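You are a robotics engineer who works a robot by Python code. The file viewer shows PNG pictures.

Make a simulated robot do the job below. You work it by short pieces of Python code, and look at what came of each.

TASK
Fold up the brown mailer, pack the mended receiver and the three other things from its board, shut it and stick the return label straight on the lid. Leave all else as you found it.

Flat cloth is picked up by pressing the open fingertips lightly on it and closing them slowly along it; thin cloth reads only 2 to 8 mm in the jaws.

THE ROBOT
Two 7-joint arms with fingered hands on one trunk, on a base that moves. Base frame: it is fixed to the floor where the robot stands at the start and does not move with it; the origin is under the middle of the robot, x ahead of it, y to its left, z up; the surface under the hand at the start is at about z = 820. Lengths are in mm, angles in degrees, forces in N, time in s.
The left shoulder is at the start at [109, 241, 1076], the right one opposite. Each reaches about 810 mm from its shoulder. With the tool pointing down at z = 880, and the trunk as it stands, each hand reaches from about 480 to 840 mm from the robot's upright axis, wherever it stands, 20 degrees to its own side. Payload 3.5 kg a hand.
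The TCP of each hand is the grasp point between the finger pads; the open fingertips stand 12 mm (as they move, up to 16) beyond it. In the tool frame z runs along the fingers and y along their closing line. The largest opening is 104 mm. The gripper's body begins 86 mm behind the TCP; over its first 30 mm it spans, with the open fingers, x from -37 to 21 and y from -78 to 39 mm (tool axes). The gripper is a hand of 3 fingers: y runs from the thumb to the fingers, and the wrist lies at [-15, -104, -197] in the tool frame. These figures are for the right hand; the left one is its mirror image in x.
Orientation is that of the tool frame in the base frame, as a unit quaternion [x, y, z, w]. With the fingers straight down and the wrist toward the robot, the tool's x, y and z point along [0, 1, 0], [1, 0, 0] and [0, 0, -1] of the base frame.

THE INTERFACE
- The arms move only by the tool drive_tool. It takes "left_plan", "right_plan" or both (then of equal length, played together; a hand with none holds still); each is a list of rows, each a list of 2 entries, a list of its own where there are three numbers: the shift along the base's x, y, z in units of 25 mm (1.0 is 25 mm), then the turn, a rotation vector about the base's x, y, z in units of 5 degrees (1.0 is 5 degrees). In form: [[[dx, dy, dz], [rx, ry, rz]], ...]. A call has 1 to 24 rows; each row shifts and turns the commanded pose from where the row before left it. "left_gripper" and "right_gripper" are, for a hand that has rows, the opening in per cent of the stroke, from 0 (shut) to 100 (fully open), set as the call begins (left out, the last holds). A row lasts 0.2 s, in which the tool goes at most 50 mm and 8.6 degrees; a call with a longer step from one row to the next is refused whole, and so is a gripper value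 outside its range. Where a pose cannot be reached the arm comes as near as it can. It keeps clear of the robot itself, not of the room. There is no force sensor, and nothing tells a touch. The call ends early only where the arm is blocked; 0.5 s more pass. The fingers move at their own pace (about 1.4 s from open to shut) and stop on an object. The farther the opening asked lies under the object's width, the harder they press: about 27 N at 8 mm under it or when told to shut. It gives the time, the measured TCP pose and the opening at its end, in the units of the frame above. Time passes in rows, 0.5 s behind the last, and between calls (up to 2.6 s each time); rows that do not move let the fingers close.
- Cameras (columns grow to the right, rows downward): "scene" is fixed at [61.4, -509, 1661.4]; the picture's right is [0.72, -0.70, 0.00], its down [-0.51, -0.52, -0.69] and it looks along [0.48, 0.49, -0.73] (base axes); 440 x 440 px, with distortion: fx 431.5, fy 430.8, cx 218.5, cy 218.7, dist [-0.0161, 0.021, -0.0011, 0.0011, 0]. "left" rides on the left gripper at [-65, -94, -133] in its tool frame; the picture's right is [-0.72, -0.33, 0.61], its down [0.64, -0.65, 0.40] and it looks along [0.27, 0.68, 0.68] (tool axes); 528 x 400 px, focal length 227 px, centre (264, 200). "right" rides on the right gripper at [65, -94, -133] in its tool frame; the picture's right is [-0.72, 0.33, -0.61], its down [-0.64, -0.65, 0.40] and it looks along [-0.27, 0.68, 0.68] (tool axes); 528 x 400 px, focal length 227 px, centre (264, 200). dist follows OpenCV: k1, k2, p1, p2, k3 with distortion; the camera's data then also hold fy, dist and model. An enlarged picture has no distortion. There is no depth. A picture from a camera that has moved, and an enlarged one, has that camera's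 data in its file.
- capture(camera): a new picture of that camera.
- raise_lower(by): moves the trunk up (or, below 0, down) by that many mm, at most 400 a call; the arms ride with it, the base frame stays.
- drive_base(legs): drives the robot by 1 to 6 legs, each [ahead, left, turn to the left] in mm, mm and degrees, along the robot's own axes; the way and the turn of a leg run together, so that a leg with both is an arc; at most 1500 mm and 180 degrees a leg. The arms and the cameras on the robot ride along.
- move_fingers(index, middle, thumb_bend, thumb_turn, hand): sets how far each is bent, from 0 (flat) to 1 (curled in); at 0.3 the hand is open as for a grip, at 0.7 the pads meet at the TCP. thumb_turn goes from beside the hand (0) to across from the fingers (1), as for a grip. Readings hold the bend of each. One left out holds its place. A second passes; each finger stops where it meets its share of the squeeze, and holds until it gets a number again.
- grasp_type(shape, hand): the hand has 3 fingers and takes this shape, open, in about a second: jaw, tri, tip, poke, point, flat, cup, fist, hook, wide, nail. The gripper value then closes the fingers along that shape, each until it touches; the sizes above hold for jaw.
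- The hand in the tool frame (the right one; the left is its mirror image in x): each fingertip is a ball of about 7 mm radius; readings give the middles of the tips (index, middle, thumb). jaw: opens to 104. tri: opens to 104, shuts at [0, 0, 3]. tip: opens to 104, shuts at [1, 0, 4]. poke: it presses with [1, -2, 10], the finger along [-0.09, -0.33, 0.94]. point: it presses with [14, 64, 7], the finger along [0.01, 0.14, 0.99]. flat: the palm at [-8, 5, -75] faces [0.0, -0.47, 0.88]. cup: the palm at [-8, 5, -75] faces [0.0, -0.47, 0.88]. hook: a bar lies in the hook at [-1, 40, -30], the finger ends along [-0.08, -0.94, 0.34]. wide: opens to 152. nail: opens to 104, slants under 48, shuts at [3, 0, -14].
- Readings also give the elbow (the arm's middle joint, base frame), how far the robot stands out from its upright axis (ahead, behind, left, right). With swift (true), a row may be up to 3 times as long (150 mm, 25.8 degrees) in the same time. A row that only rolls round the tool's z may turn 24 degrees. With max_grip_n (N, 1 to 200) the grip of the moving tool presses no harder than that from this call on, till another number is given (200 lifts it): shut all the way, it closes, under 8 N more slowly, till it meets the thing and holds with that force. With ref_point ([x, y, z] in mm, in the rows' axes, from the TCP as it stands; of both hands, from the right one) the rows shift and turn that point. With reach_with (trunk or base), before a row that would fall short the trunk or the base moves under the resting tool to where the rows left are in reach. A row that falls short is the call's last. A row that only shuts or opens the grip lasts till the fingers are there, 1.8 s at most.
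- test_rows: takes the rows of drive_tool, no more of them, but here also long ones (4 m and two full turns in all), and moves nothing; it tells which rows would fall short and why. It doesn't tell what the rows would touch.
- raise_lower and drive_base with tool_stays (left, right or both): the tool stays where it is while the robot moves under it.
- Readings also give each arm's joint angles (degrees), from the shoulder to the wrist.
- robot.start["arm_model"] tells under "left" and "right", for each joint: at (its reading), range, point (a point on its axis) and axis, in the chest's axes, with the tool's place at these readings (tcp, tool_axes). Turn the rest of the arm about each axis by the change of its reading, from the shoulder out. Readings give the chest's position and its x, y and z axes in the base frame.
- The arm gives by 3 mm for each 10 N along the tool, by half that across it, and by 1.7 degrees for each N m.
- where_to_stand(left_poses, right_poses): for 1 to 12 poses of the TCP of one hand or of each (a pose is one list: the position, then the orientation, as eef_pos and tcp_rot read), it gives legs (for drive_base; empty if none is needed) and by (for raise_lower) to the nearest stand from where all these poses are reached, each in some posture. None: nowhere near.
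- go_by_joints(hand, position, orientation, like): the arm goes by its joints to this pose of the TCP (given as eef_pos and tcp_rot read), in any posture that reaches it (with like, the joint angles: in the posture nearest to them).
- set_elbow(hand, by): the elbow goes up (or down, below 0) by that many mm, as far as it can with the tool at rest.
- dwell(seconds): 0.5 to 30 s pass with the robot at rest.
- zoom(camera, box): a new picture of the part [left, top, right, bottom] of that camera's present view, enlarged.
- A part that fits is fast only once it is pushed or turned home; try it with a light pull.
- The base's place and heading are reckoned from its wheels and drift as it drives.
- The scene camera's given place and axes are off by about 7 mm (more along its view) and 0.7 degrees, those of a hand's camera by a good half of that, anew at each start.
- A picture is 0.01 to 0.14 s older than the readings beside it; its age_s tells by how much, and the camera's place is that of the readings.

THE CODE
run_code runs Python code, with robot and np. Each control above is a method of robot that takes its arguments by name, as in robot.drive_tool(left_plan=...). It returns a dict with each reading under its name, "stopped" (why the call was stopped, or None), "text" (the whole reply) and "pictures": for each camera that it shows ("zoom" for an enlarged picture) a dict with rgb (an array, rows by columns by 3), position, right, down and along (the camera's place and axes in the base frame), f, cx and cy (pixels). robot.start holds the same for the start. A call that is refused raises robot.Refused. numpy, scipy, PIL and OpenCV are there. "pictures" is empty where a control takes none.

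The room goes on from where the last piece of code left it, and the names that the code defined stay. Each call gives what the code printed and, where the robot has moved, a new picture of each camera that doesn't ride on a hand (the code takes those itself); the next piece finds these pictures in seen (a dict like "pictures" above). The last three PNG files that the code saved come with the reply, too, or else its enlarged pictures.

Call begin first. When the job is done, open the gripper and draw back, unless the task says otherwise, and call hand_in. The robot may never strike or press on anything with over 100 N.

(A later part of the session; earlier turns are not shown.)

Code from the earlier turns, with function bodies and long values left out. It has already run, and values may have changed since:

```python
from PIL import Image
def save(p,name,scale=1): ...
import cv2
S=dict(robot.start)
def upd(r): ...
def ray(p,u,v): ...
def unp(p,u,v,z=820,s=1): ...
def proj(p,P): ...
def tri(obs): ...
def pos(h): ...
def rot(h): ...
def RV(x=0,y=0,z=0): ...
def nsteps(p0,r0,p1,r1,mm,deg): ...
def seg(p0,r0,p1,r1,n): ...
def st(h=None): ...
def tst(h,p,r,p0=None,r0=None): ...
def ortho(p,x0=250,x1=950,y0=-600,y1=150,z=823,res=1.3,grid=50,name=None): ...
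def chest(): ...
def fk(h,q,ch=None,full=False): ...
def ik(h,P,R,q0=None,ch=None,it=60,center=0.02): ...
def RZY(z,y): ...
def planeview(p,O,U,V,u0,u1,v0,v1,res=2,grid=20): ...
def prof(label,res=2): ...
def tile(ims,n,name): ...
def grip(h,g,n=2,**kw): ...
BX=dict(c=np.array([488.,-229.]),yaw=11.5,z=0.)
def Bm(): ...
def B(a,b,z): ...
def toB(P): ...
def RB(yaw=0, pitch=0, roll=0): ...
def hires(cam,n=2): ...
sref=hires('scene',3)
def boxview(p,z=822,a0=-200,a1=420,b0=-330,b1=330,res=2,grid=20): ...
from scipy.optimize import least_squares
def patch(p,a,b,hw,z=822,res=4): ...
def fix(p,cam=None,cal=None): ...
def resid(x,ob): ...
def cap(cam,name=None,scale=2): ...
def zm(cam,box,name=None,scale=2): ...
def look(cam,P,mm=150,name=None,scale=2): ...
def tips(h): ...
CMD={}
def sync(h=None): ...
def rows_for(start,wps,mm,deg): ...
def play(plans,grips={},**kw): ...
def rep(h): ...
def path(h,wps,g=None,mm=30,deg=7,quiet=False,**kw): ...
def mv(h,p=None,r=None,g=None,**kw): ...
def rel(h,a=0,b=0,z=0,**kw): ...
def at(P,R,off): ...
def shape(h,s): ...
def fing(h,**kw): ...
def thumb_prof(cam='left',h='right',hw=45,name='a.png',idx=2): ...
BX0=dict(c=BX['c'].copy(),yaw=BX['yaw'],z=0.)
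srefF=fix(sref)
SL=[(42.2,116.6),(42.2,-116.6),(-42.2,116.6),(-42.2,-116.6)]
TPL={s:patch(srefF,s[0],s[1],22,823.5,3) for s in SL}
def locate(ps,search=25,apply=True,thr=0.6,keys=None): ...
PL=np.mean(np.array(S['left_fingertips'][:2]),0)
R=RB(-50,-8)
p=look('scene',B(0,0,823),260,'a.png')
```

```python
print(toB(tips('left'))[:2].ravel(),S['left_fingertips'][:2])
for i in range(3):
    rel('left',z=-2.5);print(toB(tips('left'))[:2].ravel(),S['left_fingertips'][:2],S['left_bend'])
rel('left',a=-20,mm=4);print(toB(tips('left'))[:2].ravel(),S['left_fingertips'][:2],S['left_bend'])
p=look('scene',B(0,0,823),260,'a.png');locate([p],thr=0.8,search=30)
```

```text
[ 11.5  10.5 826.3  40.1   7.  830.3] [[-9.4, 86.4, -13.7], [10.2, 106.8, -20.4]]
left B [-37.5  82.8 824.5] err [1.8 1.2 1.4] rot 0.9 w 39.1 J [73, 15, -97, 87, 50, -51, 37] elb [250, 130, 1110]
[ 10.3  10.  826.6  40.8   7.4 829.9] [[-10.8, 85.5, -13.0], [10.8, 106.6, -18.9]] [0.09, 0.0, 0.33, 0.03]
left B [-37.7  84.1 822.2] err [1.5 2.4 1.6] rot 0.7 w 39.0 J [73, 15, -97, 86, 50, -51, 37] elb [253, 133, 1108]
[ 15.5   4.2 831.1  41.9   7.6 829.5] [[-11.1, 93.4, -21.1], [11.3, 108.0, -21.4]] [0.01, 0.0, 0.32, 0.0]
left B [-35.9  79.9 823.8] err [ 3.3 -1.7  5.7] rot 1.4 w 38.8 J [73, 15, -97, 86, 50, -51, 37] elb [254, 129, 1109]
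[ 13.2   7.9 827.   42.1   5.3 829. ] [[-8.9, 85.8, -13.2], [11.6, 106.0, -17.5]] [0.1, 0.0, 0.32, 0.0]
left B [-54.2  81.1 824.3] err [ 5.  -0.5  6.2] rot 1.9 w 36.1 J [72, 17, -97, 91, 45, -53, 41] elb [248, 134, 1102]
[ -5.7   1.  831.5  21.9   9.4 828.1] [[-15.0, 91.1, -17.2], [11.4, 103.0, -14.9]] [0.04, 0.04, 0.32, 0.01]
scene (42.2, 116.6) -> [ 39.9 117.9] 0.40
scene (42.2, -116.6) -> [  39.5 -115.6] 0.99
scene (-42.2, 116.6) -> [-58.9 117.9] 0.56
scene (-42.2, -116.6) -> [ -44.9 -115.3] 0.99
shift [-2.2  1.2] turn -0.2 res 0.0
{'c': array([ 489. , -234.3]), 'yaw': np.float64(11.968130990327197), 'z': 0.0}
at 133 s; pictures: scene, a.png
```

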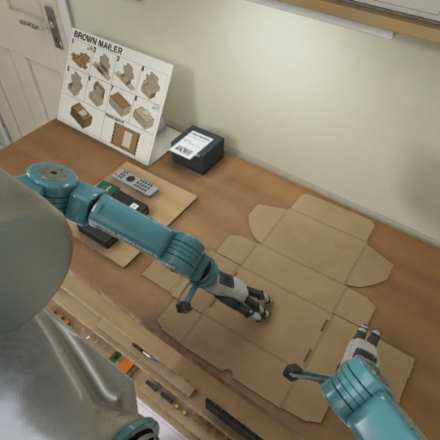

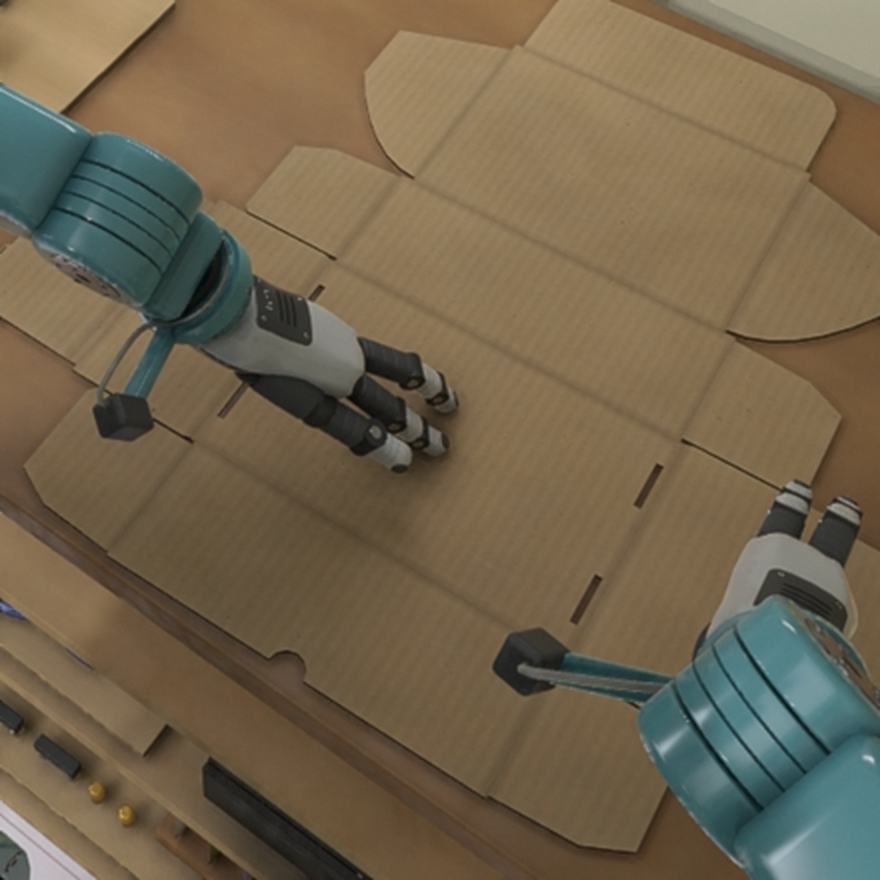

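```python
rel('left',z=70)
shape('left','poke');shape('right','poke');upd(robot.dwell(seconds=1.5))
print(S['left_fingertips'],S['right_fingertips'])
def both(wl,wr,mm=30,deg=7,gl=None,gr=None,quiet=False,**kw):
    pl_={'left':[],'right':[]};cur=dict(CMD)
    for l,r in zip(wl,wr):
        n=max(nsteps(*cur['left'],*l,mm,deg),nsteps(*cur['right'],*r,mm,deg))
        for h,t in (('left',l),('right',r)):
            pl_[h]+=seg(*cur[h],*t,n);cur[h]=(np.array(t[0],float),t[1])
    res=play(pl_,{'left':gl,'right':gr},**kw)
    if not quiet: rep('left');rep('right')
    return res
def tip(h,i=0): return np.array(S[h+'_fingertips'][i])
for a in [90,30]:
    print(ik('right',*at(B(a,-255,828),RB(0),tip('right')))[:4],ik('left',*at(B(a,255,828),RB(0),tip('left')))[:4])
both([at(B(92,255,900),RB(0),tip('left'))],[at(B(92,-255,900),RB(0),tip('right'))])
both([at(B(92,255,828.5),RB(0),tip('left'))],[at(B(92,-255,828.5),RB(0),tip('right'))],mm=15)
print(toB(tips('left'))[0],toB(tips('right'))[0])
cap('left','l.png');cap('right','r.png');
```

```text
left B [-55.9  81.  888. ] err [ 1.4  0.8 -0.1] rot 0.3 w 38.4 J [79, 18, -94, 98, 54, -60, 41] elb [257, 145, 1140]
[[-2.0, 1.5, 3.0], [8.8, -2.8, -47.2], [-6.2, -3.1, -40.6]] [[1.5, 1.3, 2.7], [-8.7, -3.2, -47.1], [5.4, -2.3, -41.0]]
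(array([ 76.2,  48. , -97.4,  68.4,  62.6, -31. ,  35.2]), np.float64(1.6077746776921858e-13), np.float64(1.9327215929086195e-14), 49.619352250433565) (array([ 66.7,  30.4, -83.9,  83.1,  30.4, -61. ,  69.8]), np.float64(4.362176889051974e-13), np.float64(2.3276680981969313e-14), 53.3993741204101)
(array([ 74.2,  58.8, -97.6,  86.7,  48.1, -33.5,  49.7]), np.float64(2.0495186137532011e-13), np.float64(7.680843290216518e-15), 49.42601316003673) (array([ 63.6,  36.3, -85.4,  99.1,  24.9, -68.3,  77.9]), np.float64(1.6299949474720366e-13), np.float64(2.6213565861907574e-14), 44.94798573382981)
left B [ 90.8 259.3 904.2] err [0.3 2.3 1.2] rot 0.1 w 0.0 J [76, 34, -86, 91, 39, -67, 70] elb [218, 218, 1142]
right B [  92.8 -256.4  902.4] err [ 2.1  0.1 -0.3] rot 0.3 w 0.1 J [92, 51, -110, 77, 70, -34, 38] elb [303, -618, 1206]
left B [ 91.  257.5 831.7] err [0.5 0.5 0.2] rot 0.1 w 0.0 J [70, 30, -90, 82, 33, -59, 73] elb [216, 201, 1111]
right B [  91.8 -256.9  831.8] err [ 1.1 -0.4  0.6] rot 0.3 w 0.1 J [84, 46, -112, 68, 67, -26, 40] elb [313, -600, 1170]
[ 92.5 255.5 828.7] [  93.1 -255.4  829.1]
at 142 s; pictures: scene, l.png, r.png
```

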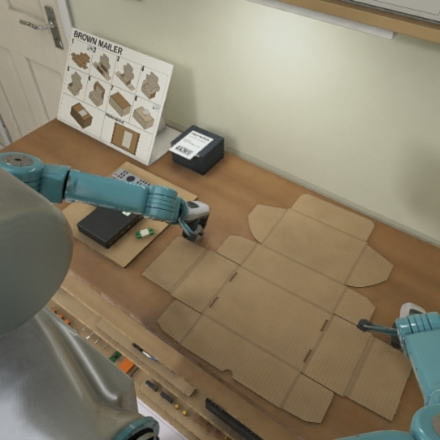

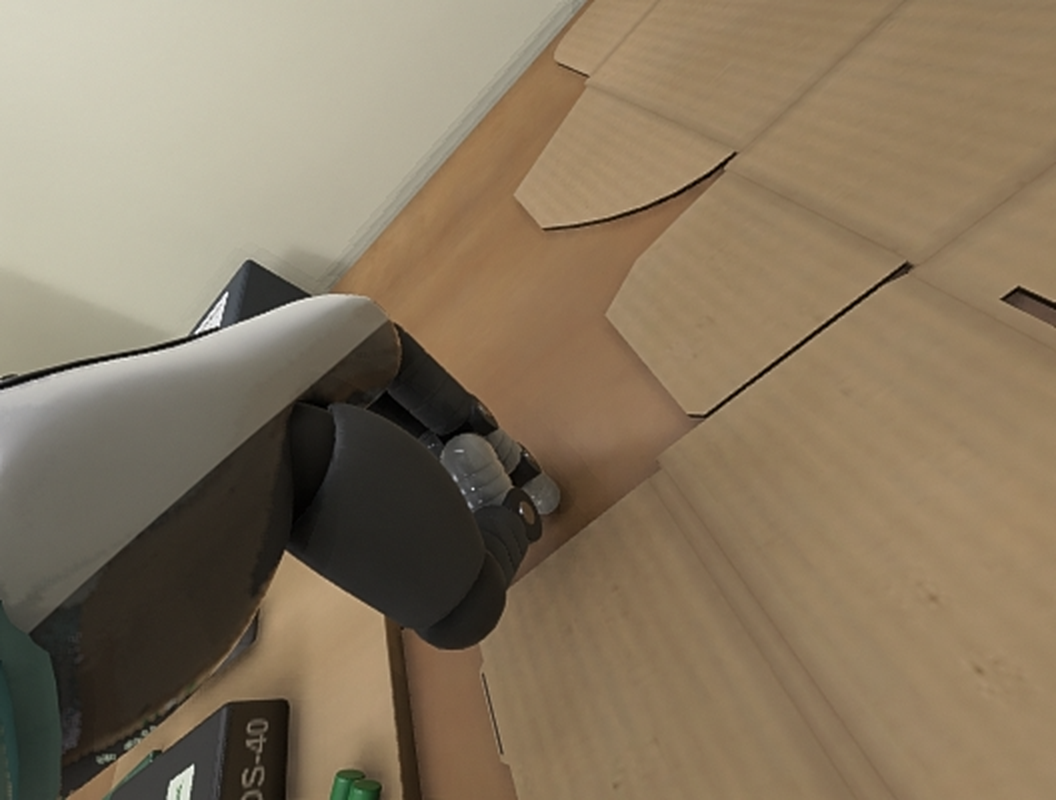

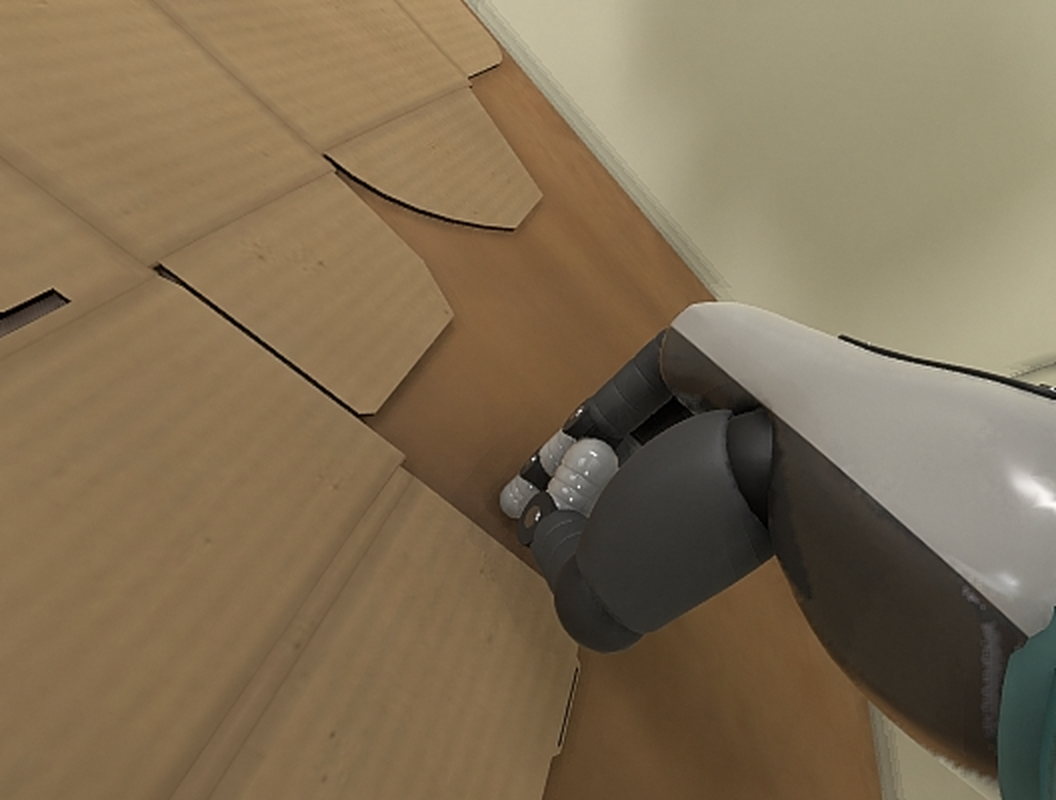

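```python
both([at(B(92,255,827),RB(0),tip('left'))],[at(B(92,-255,827),RB(0),tip('right'))],mm=15,quiet=True)
both([at(B(31,255,827),RB(0),tip('left'))],[at(B(31,-255,827),RB(0),tip('right'))],mm=5)
print(toB(tips('left'))[0],toB(tips('right'))[0])
BX['c']=B(-45,0,0)[:2]
p=look('scene',B(0,0,823),300,'a.png');locate([p],thr=0.8,search=50)
```

```text
left B [ 32.6 258.5 831.1] err [2.4 1.9 1. ] rot 0.2 w 0.0 J [68, 36, -91, 98, 27, -66, 81] elb [195, 228, 1107]
right B [  31.8 -256.5  829.4] err [ 1.6  0.3 -0.2] rot 0.3 w 0.1 J [83, 57, -110, 86, 49, -30, 56] elb [275, -646, 1178]
[ 34.9 256.7 826.5] [  26.7 -254.2  830.2]
scene (42.2, 116.6) -> [ 42.2 117.9] 0.97
scene (42.2, -116.6) -> [  39.9 -115.6] 0.98
scene (-42.2, 116.6) -> [-42.2 118.3] 0.97
scene (-42.2, -116.6) -> [ -44.5 -114.9] 0.98
shift [-1.2  1.4] turn -0.5 res 0.3
{'c': array([ 443.5, -242.5]), 'yaw': np.float64(11.422291357939141), 'z': 0.0}
at 145 s; pictures: scene, a.png
```

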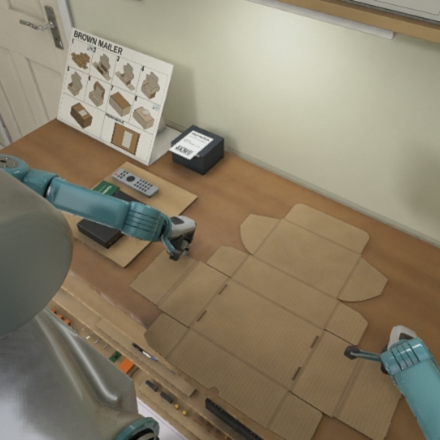

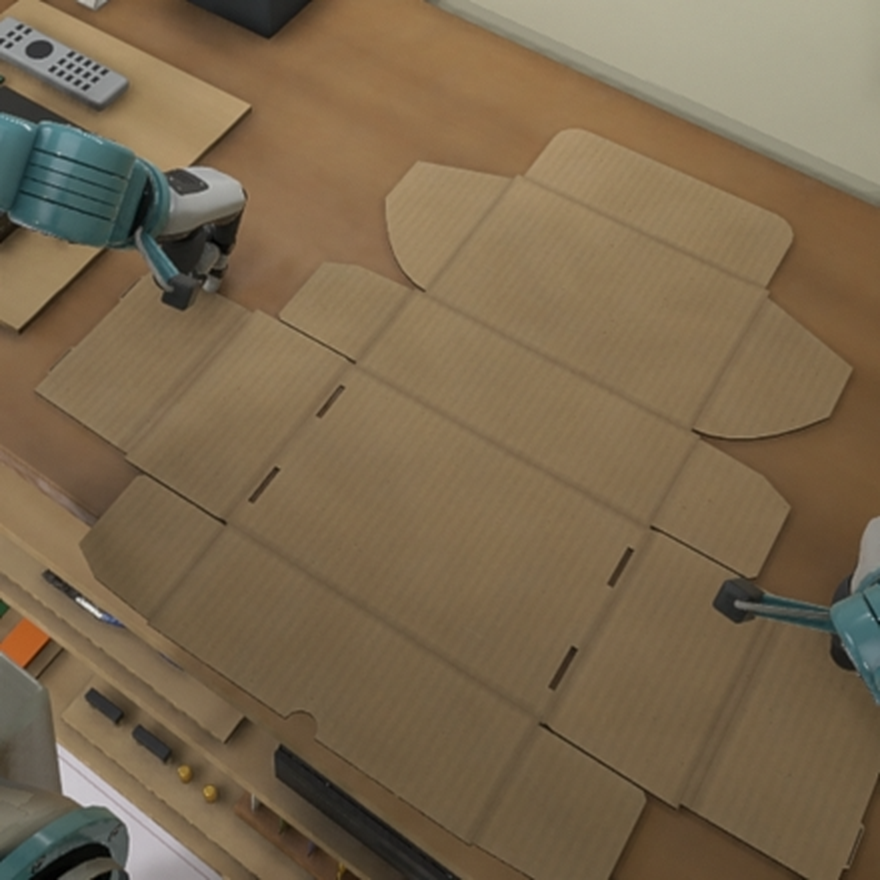

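```python
both([(CMD['left'][0]+Bm().apply([8,0,50]),CMD['left'][1])],[(CMD['right'][0]+Bm().apply([8,0,50]),CMD['right'][1])],quiet=True)
r=upd(robot.raise_lower(by=60));sync();print(S['chest position'],S['chest axes'])
shape('right','nail');grip('right',46);fing('right',index=0.0,middle=0.0);upd(robot.dwell(seconds=1.5));print(S['right_fingertips'])
TH=tip('right',2)
for P,R in [(B(-185,-50,850),RB(0,12)),(B(-185,-50,808),RB(0,12)),(B(-150,-50,808),RB(0,12)),(B(-120,-50,890),RB(0,5)),(B(-30,-50,880),RB(0,0))]:
    q=ik('right',*at(P,R,TH));print(q[:4],q[4][3])
print(ik('left',B(30,115,830),RB(-90))[:4])
```

```text
[-5.5, -205.2, 1291.2] [[0.9857, 0.1535, -0.0699], [-0.1539, 0.9881, 0.0], [0.0691, 0.0108, 0.9976]]
right [0.33, 0.74, 0.38, 1.0] [[9.1, 60.7, -9.5], [-9.7, 13.3, -16.8], [0.5, -31.9, -14.4]]
[[10.7, 94.6, -23.0], [-10.8, 73.2, -7.0], [0.5, -31.9, -14.4]]
(array([ 11.5,  47.4, -70.3, 127.3, -26.9, -71.6,  81.8]), np.float64(2.1268859807002749e-13), np.float64(1.7030655160626548e-14), 16.727660602754113) [ 120.9 -635.1 1069.5]
(array([  8.5,  44.3, -69.3, 118.2, -31.1, -65.2,  84.8]), np.float64(3.8131724593878115e-13), np.float64(4.743281672261228e-14), 25.810302131642814) [ 108.9 -624.7 1057.5]
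(array([ 13.2,  42.6, -68.1, 114.6, -25.9, -63.2,  82.5]), np.float64(2.1268859807002749e-13), np.float64(1.7699042455070268e-14), 29.420080203953816) [ 127.7 -614.5 1055.1]
(array([ 30.5,  46.3, -70.5, 125.9,  -0.7, -76. ,  74.9]), np.float64(1.2710574864626038e-13), np.float64(3.25766537021122e-14), 18.050046736419617) [ 190.8 -619.9 1090.8]
(array([ 43.3,  38.7, -70.3, 105.6,  16. , -68.4,  66.6]), np.float64(1.6077746776921858e-13), np.float64(1.9870733153316447e-14), 38.42087674677748) [ 242.  -579.7 1101.4]
(array([ 55.5,  12.2, -71.8,  56.1,  86.3, -52.9, -59.7]), np.float64(1.7112135109858138e-13), np.float64(9.020298992002937e-15), 35.15870929683179)
at 153 s; pictures: scene
```

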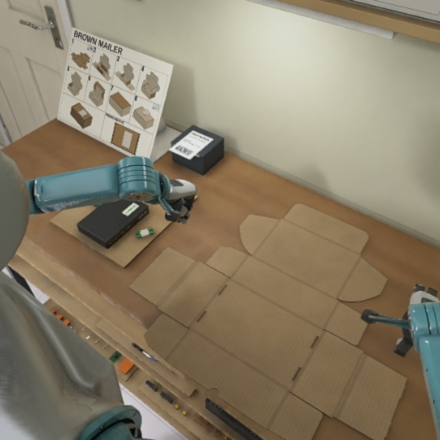

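```python
shape('left','jaw');grip('left',100)
mv('left',B(25,115,900),RB(-90));mv('left',B(25,115,830),mm=15)
mv('right',B(-60,-180,930),RB(0,5))
print(S['right_fingertips'])
TH=tip('right',2)
path('right',[at(B(-183,-50,880),RB(0,12),TH)])
print(toB(tips('right')))
path('right',[at(B(-183,-50,810),RB(0,12),TH),at(B(-158,-50,810),RB(0,12),TH)],mm=10)
print(toB(tips('right')))
cap('left','l.png');cap('right','r.png');
```

```text
left B [ 25.  115.1 902. ] err [0.  0.1 2. ] rot 0.2 w 96.2 J [57, 17, -66, 71, 80, -62, -47] elb [209, 132, 1120]
left B [ 25.8 113.  833.9] err [ 0.8 -2.   3.9] rot 0.7 w 96.1 J [52, 12, -65, 58, 80, -56, -59] elb [201, 108, 1099]
right B [ -61.2 -179.4  932.3] err [-1.2  0.6  2.3] rot 0.2 w 114.2 J [35, 71, -63, 128, 18, -56, 70] elb [164, -705, 1192]
[[10.7, 96.0, -23.9], [-10.7, 105.4, -21.3], [0.5, -31.9, -14.4]]
right B [-150.2  -50.7  873. ] err [-1.4 -0.2  0.5] rot 0.2 w 114.2 J [18, 50, -75, 134, -23, -77, 82] elb [141, -641, 1080]
[[ -61.3  -39.9  916.5]
 [ -51.5  -61.3  915.9]
 [-184.4  -50.3  880.4]]
right B [-125.7  -49.8  804.4] err [-1.9  0.7  1.9] rot 0.2 w 114.2 J [18, 45, -76, 117, -26, -66, 88] elb [141, -622, 1064]
[[ -36.8  -39.1  847.8]
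 [ -27.   -60.5  847.1]
 [-159.9  -49.4  811.8]]
at 166 s; pictures: scene, l.png, r.png
```

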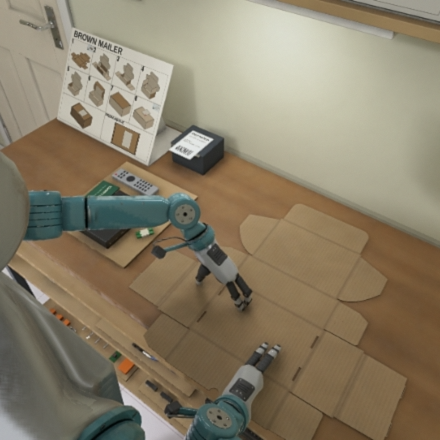

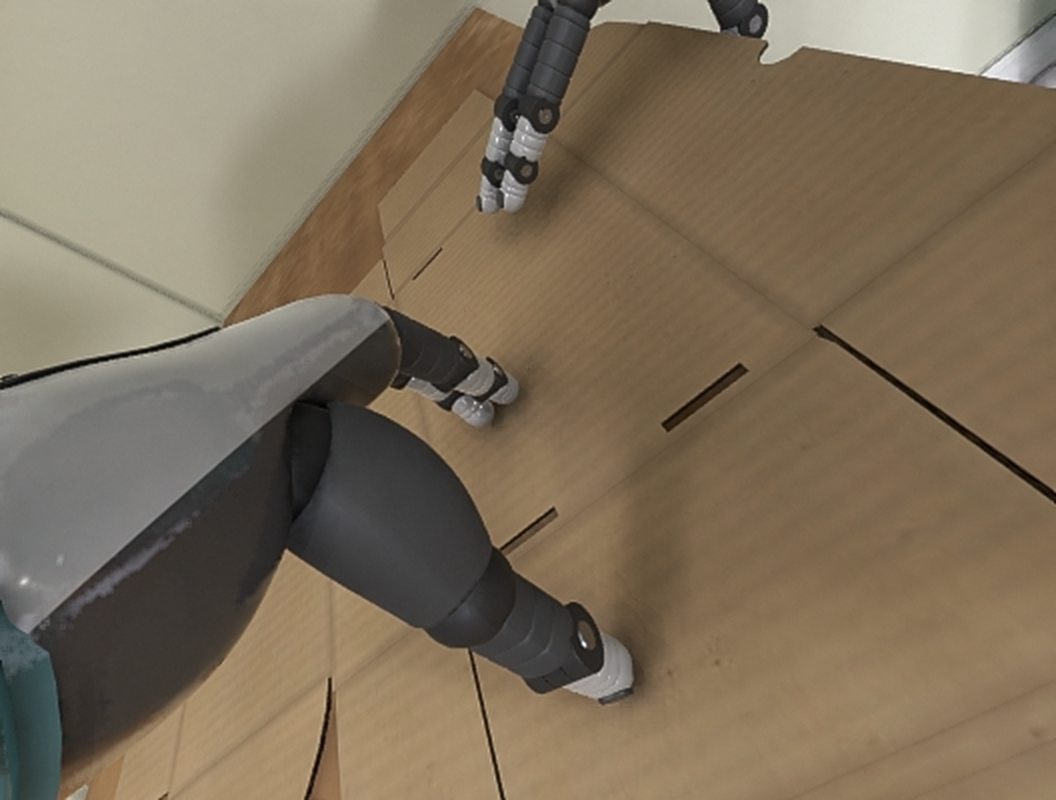

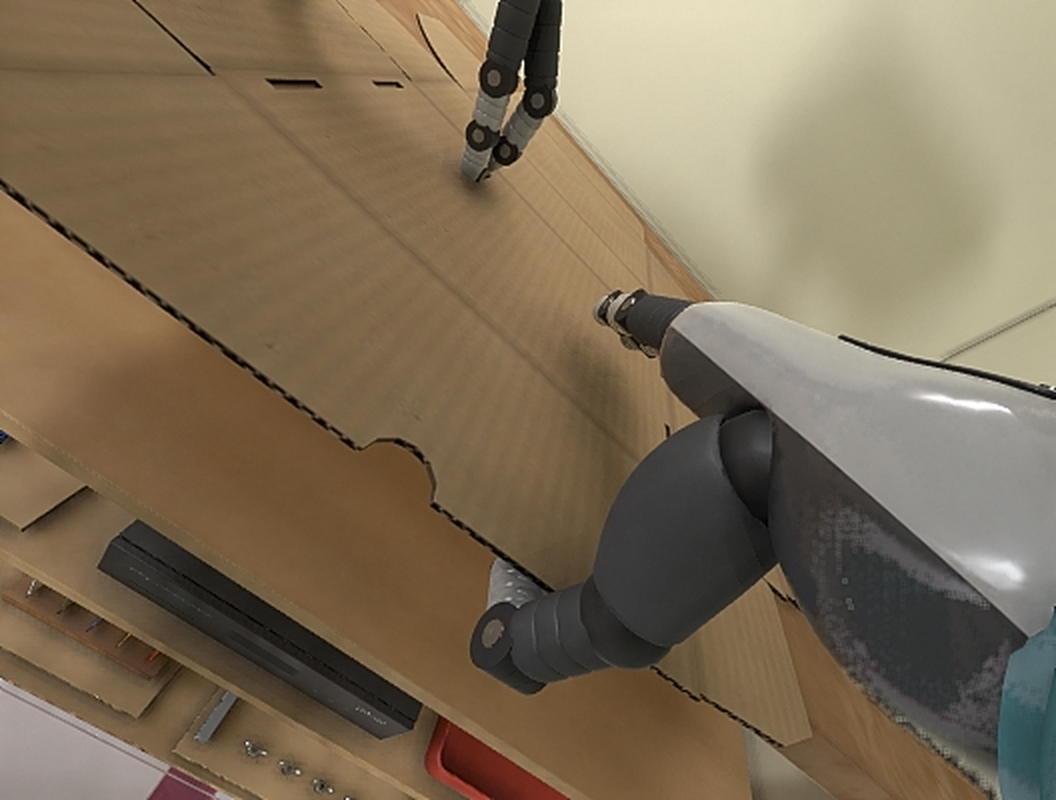

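```python
def fw(th,r,b=-50,off=9):
    t=np.radians(th);return B(-79-r*np.cos(t)-off*np.sin(t),b,822+r*np.sin(t)-off*np.cos(t))
def rr(th): return np.interp(th,[0,30,60],[78,76,70])
path('right',[at(fw(t,rr(t)),RB(0,12),TH) for t in range(0,51,10)],mm=6)
cap('left','l.png');cap('right','r.png');look('scene',B(0,0,823),300,'a.png');
```

```text
right B [-101.4  -50.8  864.7] err [-3.4 -0.3  0.8] rot 0.3 w 115.9 J [24, 47, -73, 126, -16, -72, 81] elb [164, -627, 1081]
at 173 s; pictures: scene, l.png, r.png, a.png
```

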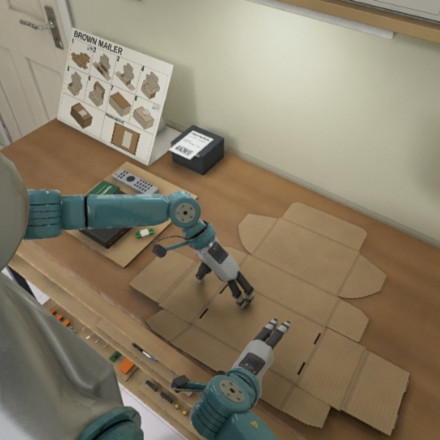

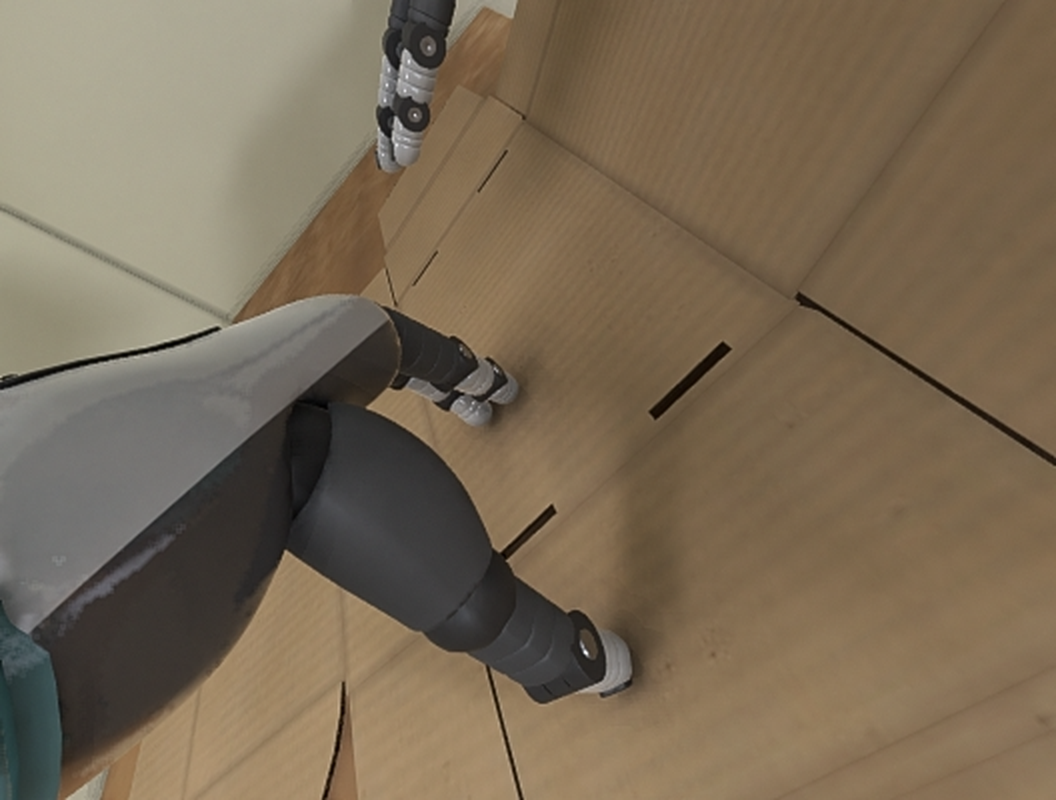

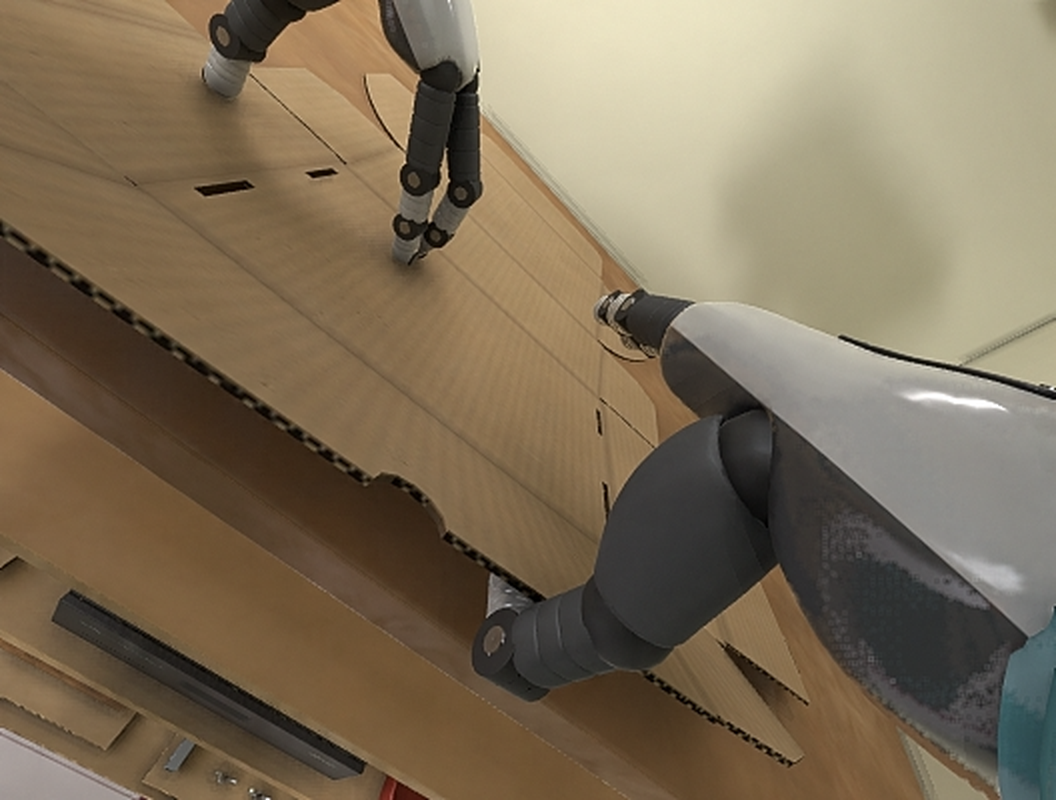

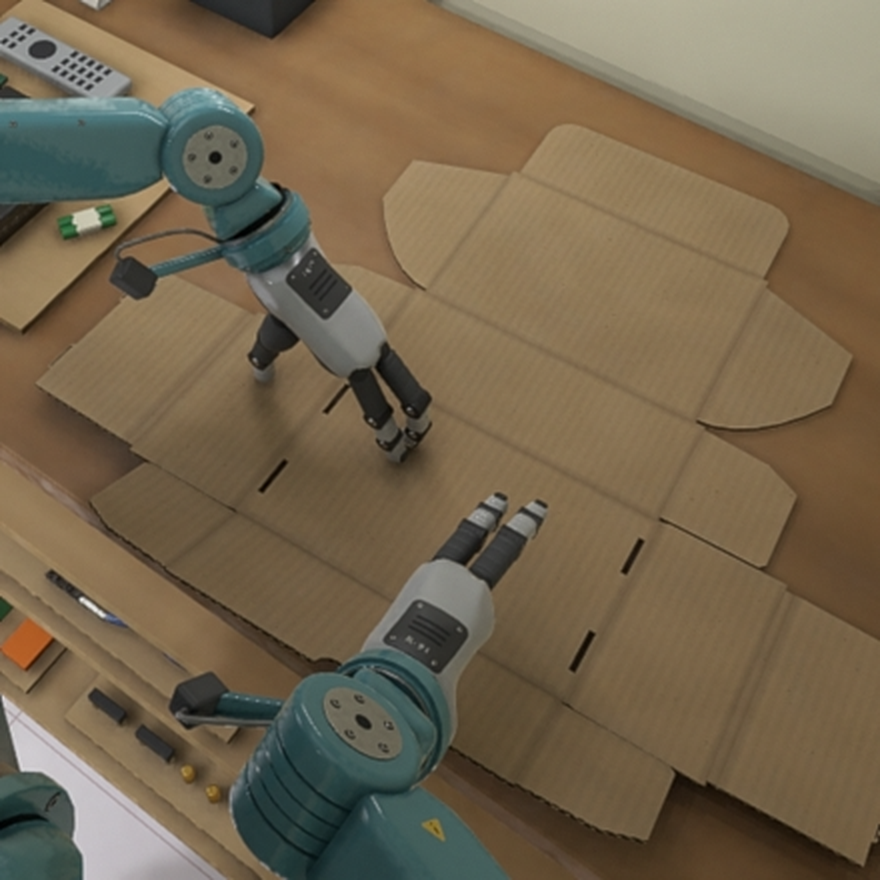

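```python
PAN={}
def addp(n,par,h0,h1,poly): PAN[n]=dict(par=par,h0=None if h0 is None else np.array([*h0,0.]),h1=None if h1 is None else np.array([*h1,0.]),poly=np.array([[*q,0.] for q in poly]))
addp('base',None,None,None,[(-79,-123),(79,-123),(79,123),(-79,123)])
addp('F','base',(-79,0),(-79,1),[(-79,-119.5),(-166.5,-119.5),(-166.5,-11),(-157,-5),(-157,5),(-166.5,11),(-166.5,119.5),(-79,119.5)])
addp('K','base',(79,0),(79,-1),[(79,-119.5),(167.5,-119.5),(167.5,119.5),(79,119.5)])
addp('lid','K',(167.5,0),(167.5,-1),[(167.5,-112),(322,-112),(322,112),(167.5,112)])
addp('tuck','lid',(322,0),(322,-1),[(322,-107.5),(380,-107.5),(396,-101),(402,-86),(402,86),(396,101),(380,107.5),(322,107.5)])
for s,n in ((1,'L'),(-1,'R')):
    m=lambda L:[(a,s*b) for a,b in L]
    addp('eF'+n,'F',(0,s*119.5),(s,s*119.5),m([(-81.5,119.5),(-81.5,191),(-85,194.5),(-149,194.5),(-161,170),(-164.5,119.5)]))
    addp('eK'+n,'K',(0,s*119.5),(s,s*119.5),m([(82,119.5),(82,191),(85.5,194.5),(149.5,194.5),(162,170),(165,119.5)]))
    addp('d'+n,'lid',(0,s*112),(s,s*112),m([(169.5,112),(172,127),(180,147),(200,170),(235,190.5),(287.5,190.5),(315,112)]))
    addp('o'+n,'base',(0,s*123),(s,s*123),m([(-80.5,123),(-80.5,210.5),(80.5,210.5),(80.5,123)]))
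    addp('s'+n,'o'+n,(0,s*210.5),(s,s*210.5),m([(-76.5,210.5),(-76.5,217),(76.5,217),(76.5,210.5)]))
    addp('i'+n,'s'+n,(0,s*217),(s,s*217),m([(-76.5,217),(-73.5,303),(-57,303),(-56,306),(-28,306),(-27,303),(27,303),(28,306),(56,306),(57,303),(73.5,303),(76.5,217)]))
ANG={n:0. for n in PAN if n!='base'};POSE0=dict(da=0.,db=0.,dz=0.,ra=0.,rb=0.,rz=0.);ANG.update(POSE0)
def ptf(n,A):
    if n=='base': return RV(A['ra'],A['rb'],A['rz']).as_matrix(),np.array([A['da'],A['db'],822+A['dz']])
    P=PAN[n];Rp,tp=ptf(P['par'],A);Rh=cv2.Rodrigues((P['h1']-P['h0'])*np.radians(A[n]))[0]
    return Rp@Rh,tp+Rp@(P['h0']-Rh@P['h0'])
def ptB(n,a,b,off=0,A=None):
    Rm,t=ptf(n,A or ANG);return Rm@np.array([a,b,off],float)+t
def pt(n,a,b,off=0,A=None): return B(*ptB(n,a,b,off,A))
def overlay(p,name=None,A=None,scale=2,only=None,marks=[]):
    A=A or ANG;im=cv2.resize(np.ascontiguousarray(p['rgb']).astype(np.uint8),None,fx=scale,fy=scale,interpolation=cv2.INTER_CUBIC);ov=im.copy()
    for n,P in PAN.items():
        if only and n not in only: continue
        Rm,t=ptf(n,A);W=np.array([B(*(Rm@(q+[0,0,1.5])+t)) for q in P['poly']])
        for i in range(len(W)):
            L=np.linspace(W[i],W[(i+1)%len(W)],8);L=L[(L-p['position'])@p['along']>25]
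            if len(L)>1: cv2.polylines(ov,[np.clip(((proj(p,L)+.5)*scale-.5)*16,-1e6,1e6).astype(np.int32)],False,(0,255,255) if n[0] in 'ed' else (0,255,0),1,cv2.LINE_AA,4)
    for m_ in marks: cv2.circle(ov,tuple(((proj(p,m_)+.5)*scale-.5).astype(int).tolist()),4,(255,0,0),1)
    im=cv2.addWeighted(im,.35,ov,.65,0)
    if name: Image.fromarray(im).save(name)
    return im
def fit(obs,free,apply=True,scale=2):
    def f(x):
        A=dict(ANG);A.update(zip(free,x))
        for n in 'LR':
            if 'i'+n in free and 's'+n not in free: A['s'+n]=A['i'+n]
        r=[]
        for p,n,a,b,u,v in obs:
            X=pt(n,a,b,1.5,A);r+=list(((proj(p,X)+.5)*scale-.5-[u,v])/scale*((X-p['position'])@p['along'])/p['f'])
        f.A=A;return np.r_[r,0.002*(x-x0)]
    x0=np.array([ANG[k] for k in free],float);s=least_squares(f,x0);r=f(s.x)
    print({k:round(float(v),1) for k,v in zip(free,s.x)},'res',np.linalg.norm(r[:2*len(obs)].reshape(-1,2),axis=1))
    if apply: ANG.update(f.A)
p=look('scene',B(0,0,823),300);pr=cap('right');pl=cap('left')
fit([(p,'base',-79,121,234,509),(p,'base',-79,-121,565,704),(p,'base',79,-121,661,520),(p,'eFR',-149,-194.5,647,838),(p,'eFL',-149,194.5,92,497),(p,'iR',-73.5,-303,865,862),(p,'iL',-73.5,303,38,383),(pr,'F',-166.5,11,370,478),(pr,'F',-166.5,-11,447,534),(pl,'base',-79,121,798,297),(pl,'base',-79,-121,524,118),(pr,'base',79,121,345,162)],['da','db','dz','ra','rb','rz','F'])
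overlay(p,'a.png');overlay(pr,'r.png');
```

```text
{'da': 4.5, 'db': -3.7, 'dz': 11.4, 'ra': -0.2, 'rb': 6.8, 'rz': 1.9, 'F': 22.3} res [2.4 2.4 1.3 1.1 2.7 2.1 1.9 1.2 1.5 1.7 0.2 1.7]
at 175 s; pictures: a.png, r.png
```

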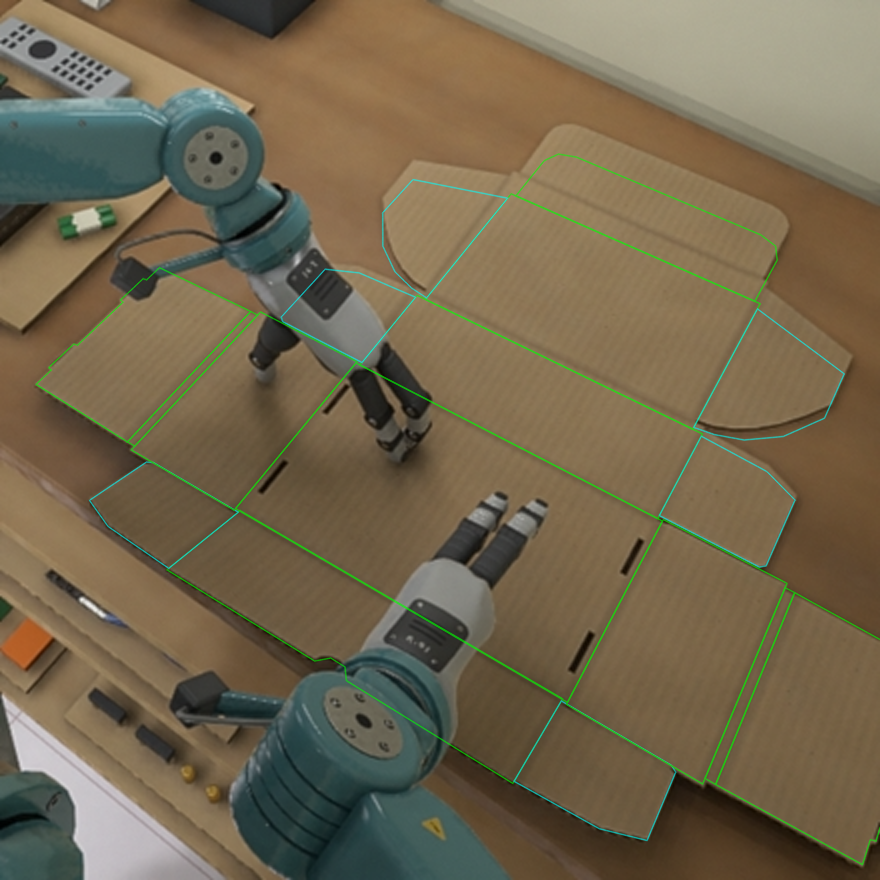

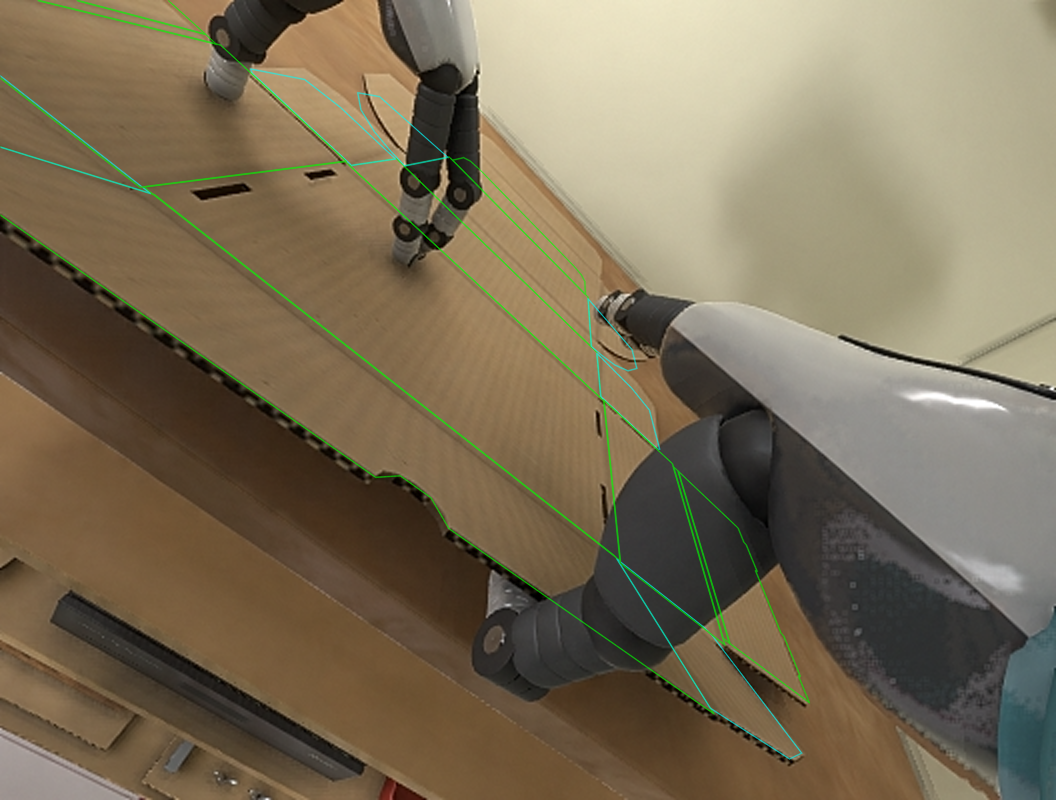

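```python
rep('left');print(S['left_fingertips'],S['left_bend'],toB(tips('left')));print(S['right_fingertips'])
path('right',[at(fw(t,rr(t)+3),RB(0,12),TH) for t in range(40,-1,-10)]+[at(B(-160,-50,809),RB(0,12),TH)],mm=8)
rep('left');print(S['left_fingertips'],S['left_bend'],toB(tips('left')));print(S['right_fingertips'])
ANG.update(POSE0);ANG['F']=0
p=look('scene',B(0,0,823),300);locate([p],thr=0.8)
overlay(p,'a.png');pr=cap('right');overlay(pr,'r.png');
```

```text
left B [ 28.3 112.3 838.4] err [ 3.3 -2.7  8.4] rot 1.3 w 92.4 J [52, 12, -65, 59, 80, -56, -58] elb [198, 110, 1097]
[[-7.5, 59.0, 3.2], [11.4, 59.5, 4.1], [-1.4, -57.8, 0.7]] [0.3, 0.29, 0.38, 0.97] [[ 21.5  53.2 836.1]
 [ 40.5  52.9 835.4]
 [ 26.1 170.1 836.7]]
[[10.7, 96.0, -23.9], [-10.7, 105.4, -21.3], [0.3, -33.7, -13.7]]
right B [-127.8  -50.   801.8] err [-2.   0.5  0.3] rot 0.2 w 114.3 J [18, 45, -76, 116, -27, -66, 88] elb [143, -620, 1067]
left B [ 26.6 112.8 834.4] err [ 1.6 -2.2  4.4] rot 0.6 w 97.0 J [52, 12, -65, 58, 80, -56, -58] elb [200, 109, 1097]
[[-7.5, 59.0, 3.2], [11.2, 57.6, 3.9], [-0.4, -59.3, 1.0]] [0.3, 0.31, 0.34, 0.97] [[ 19.4  53.8 831.8]
 [ 38.1  55.2 831.1]
 [ 25.9 172.1 832.8]]
[[10.7, 96.0, -23.9], [-10.7, 105.4, -21.3], [0.8, -31.9, -13.9]]
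scene (42.2, 116.6) -> [ 39.2 116.9] 0.53
scene (42.2, -116.6) -> [  42.9 -116.6] 0.98
scene (-42.2, 116.6) -> [-44.2 115.6] 0.93
scene (-42.2, -116.6) -> [ -41.5 -117.6] 0.98
shift [-0.7 -0.5] turn 0.7 res 0.0
{'c': array([ 443. , -243.1]), 'yaw': np.float64(12.080231385180241), 'z': 0.0}
at 181 s; pictures: scene, a.png, r.png
```

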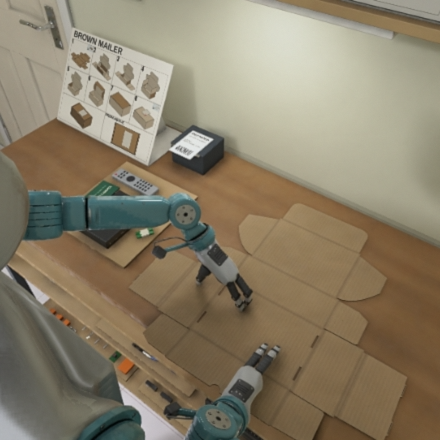

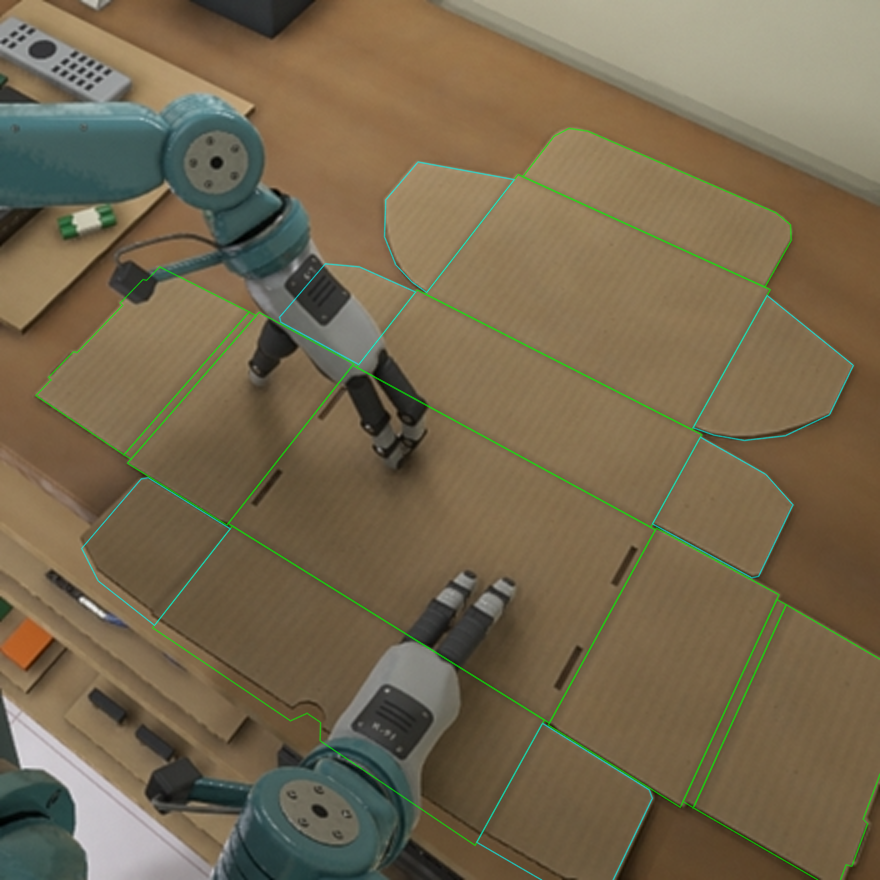

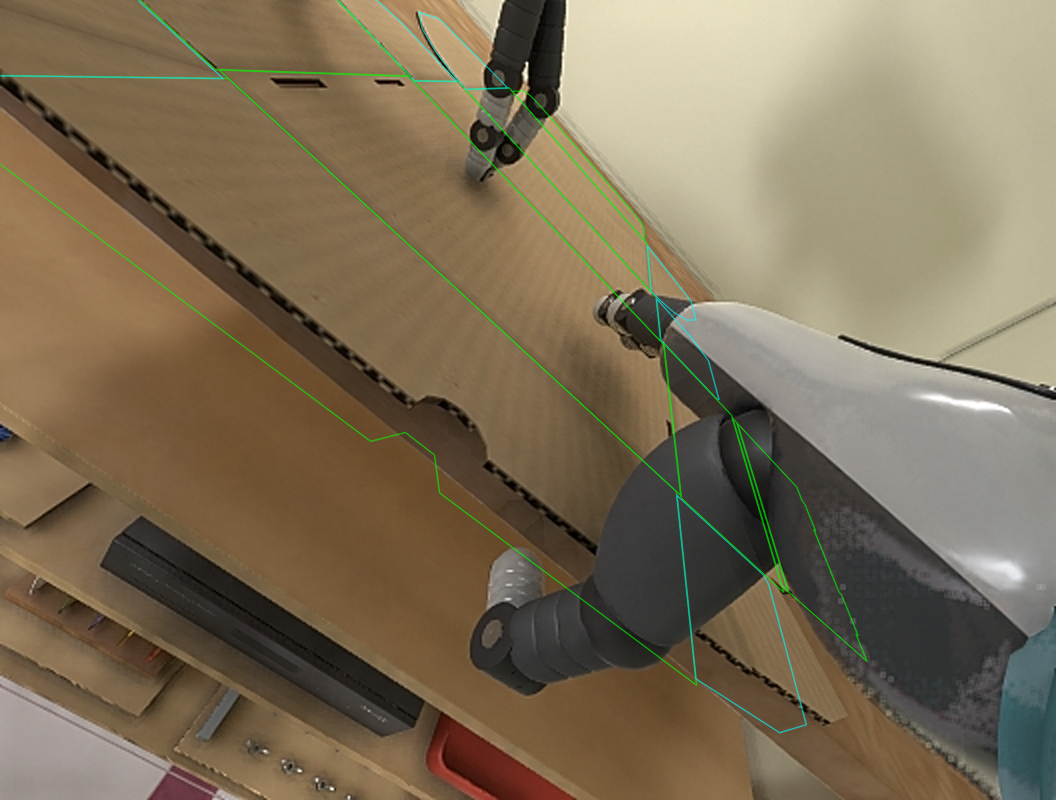

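```python
fit([(pr,'F',-166.5,11,413,402),(pr,'F',-166.5,-11,487,461)],['F'])
rel('left',z=30,quiet=True);grip('left',0);print(S['left_fingertips'])
mv('left',B(-52,28,865),RB(-90));mv('left',B(-52,28,829),mm=10)
print(S['left_fingertips'])
path('right',[at(fw(t,rr(t)+2),RB(0,12),TH) for t in range(0,51,10)],mm=6)
rep('left')
overlay(cap('left'),'l.png',A={**ANG,'F':50});overlay(cap('right'),'r.png',A={**ANG,'F':50});overlay(look('scene',B(0,0,823),300),'a.png',A={**ANG,'F':50});
```

```text
{'F': 11.5} res [0.9 1.6]
[[-5.5, 3.3, 4.1], [10.9, 2.2, 4.6], [-0.4, -7.5, 3.2]]
left B [-51.9  26.  865.6] err [ 0.1 -2.   0.6] rot 0.2 w 0.1 J [52, 9, -73, 78, 65, -55, -29] elb [197, 90, 1091]
left B [-50.8  25.  834.9] err [ 1.2 -3.   5.9] rot 0.2 w 0.1 J [49, 7, -73, 71, 66, -51, -35] elb [190, 79, 1083]
[[-5.6, 1.4, 3.6], [9.8, 1.1, 1.3], [0.7, -3.2, 1.6]]
right B [-101.2  -51.5  865.3] err [-1.9 -1.  -0.1] rot 0.2 w 115.7 J [24, 48, -73, 126, -16, -72, 81] elb [168, -631, 1084]
left B [-50.2  25.9 833.8] err [ 1.8 -2.1  4.8] rot 0.4 w 0.1 J [49, 7, -73, 71, 66, -51, -35] elb [194, 78, 1084]
at 194 s; pictures: scene, l.png, r.png, a.png
```

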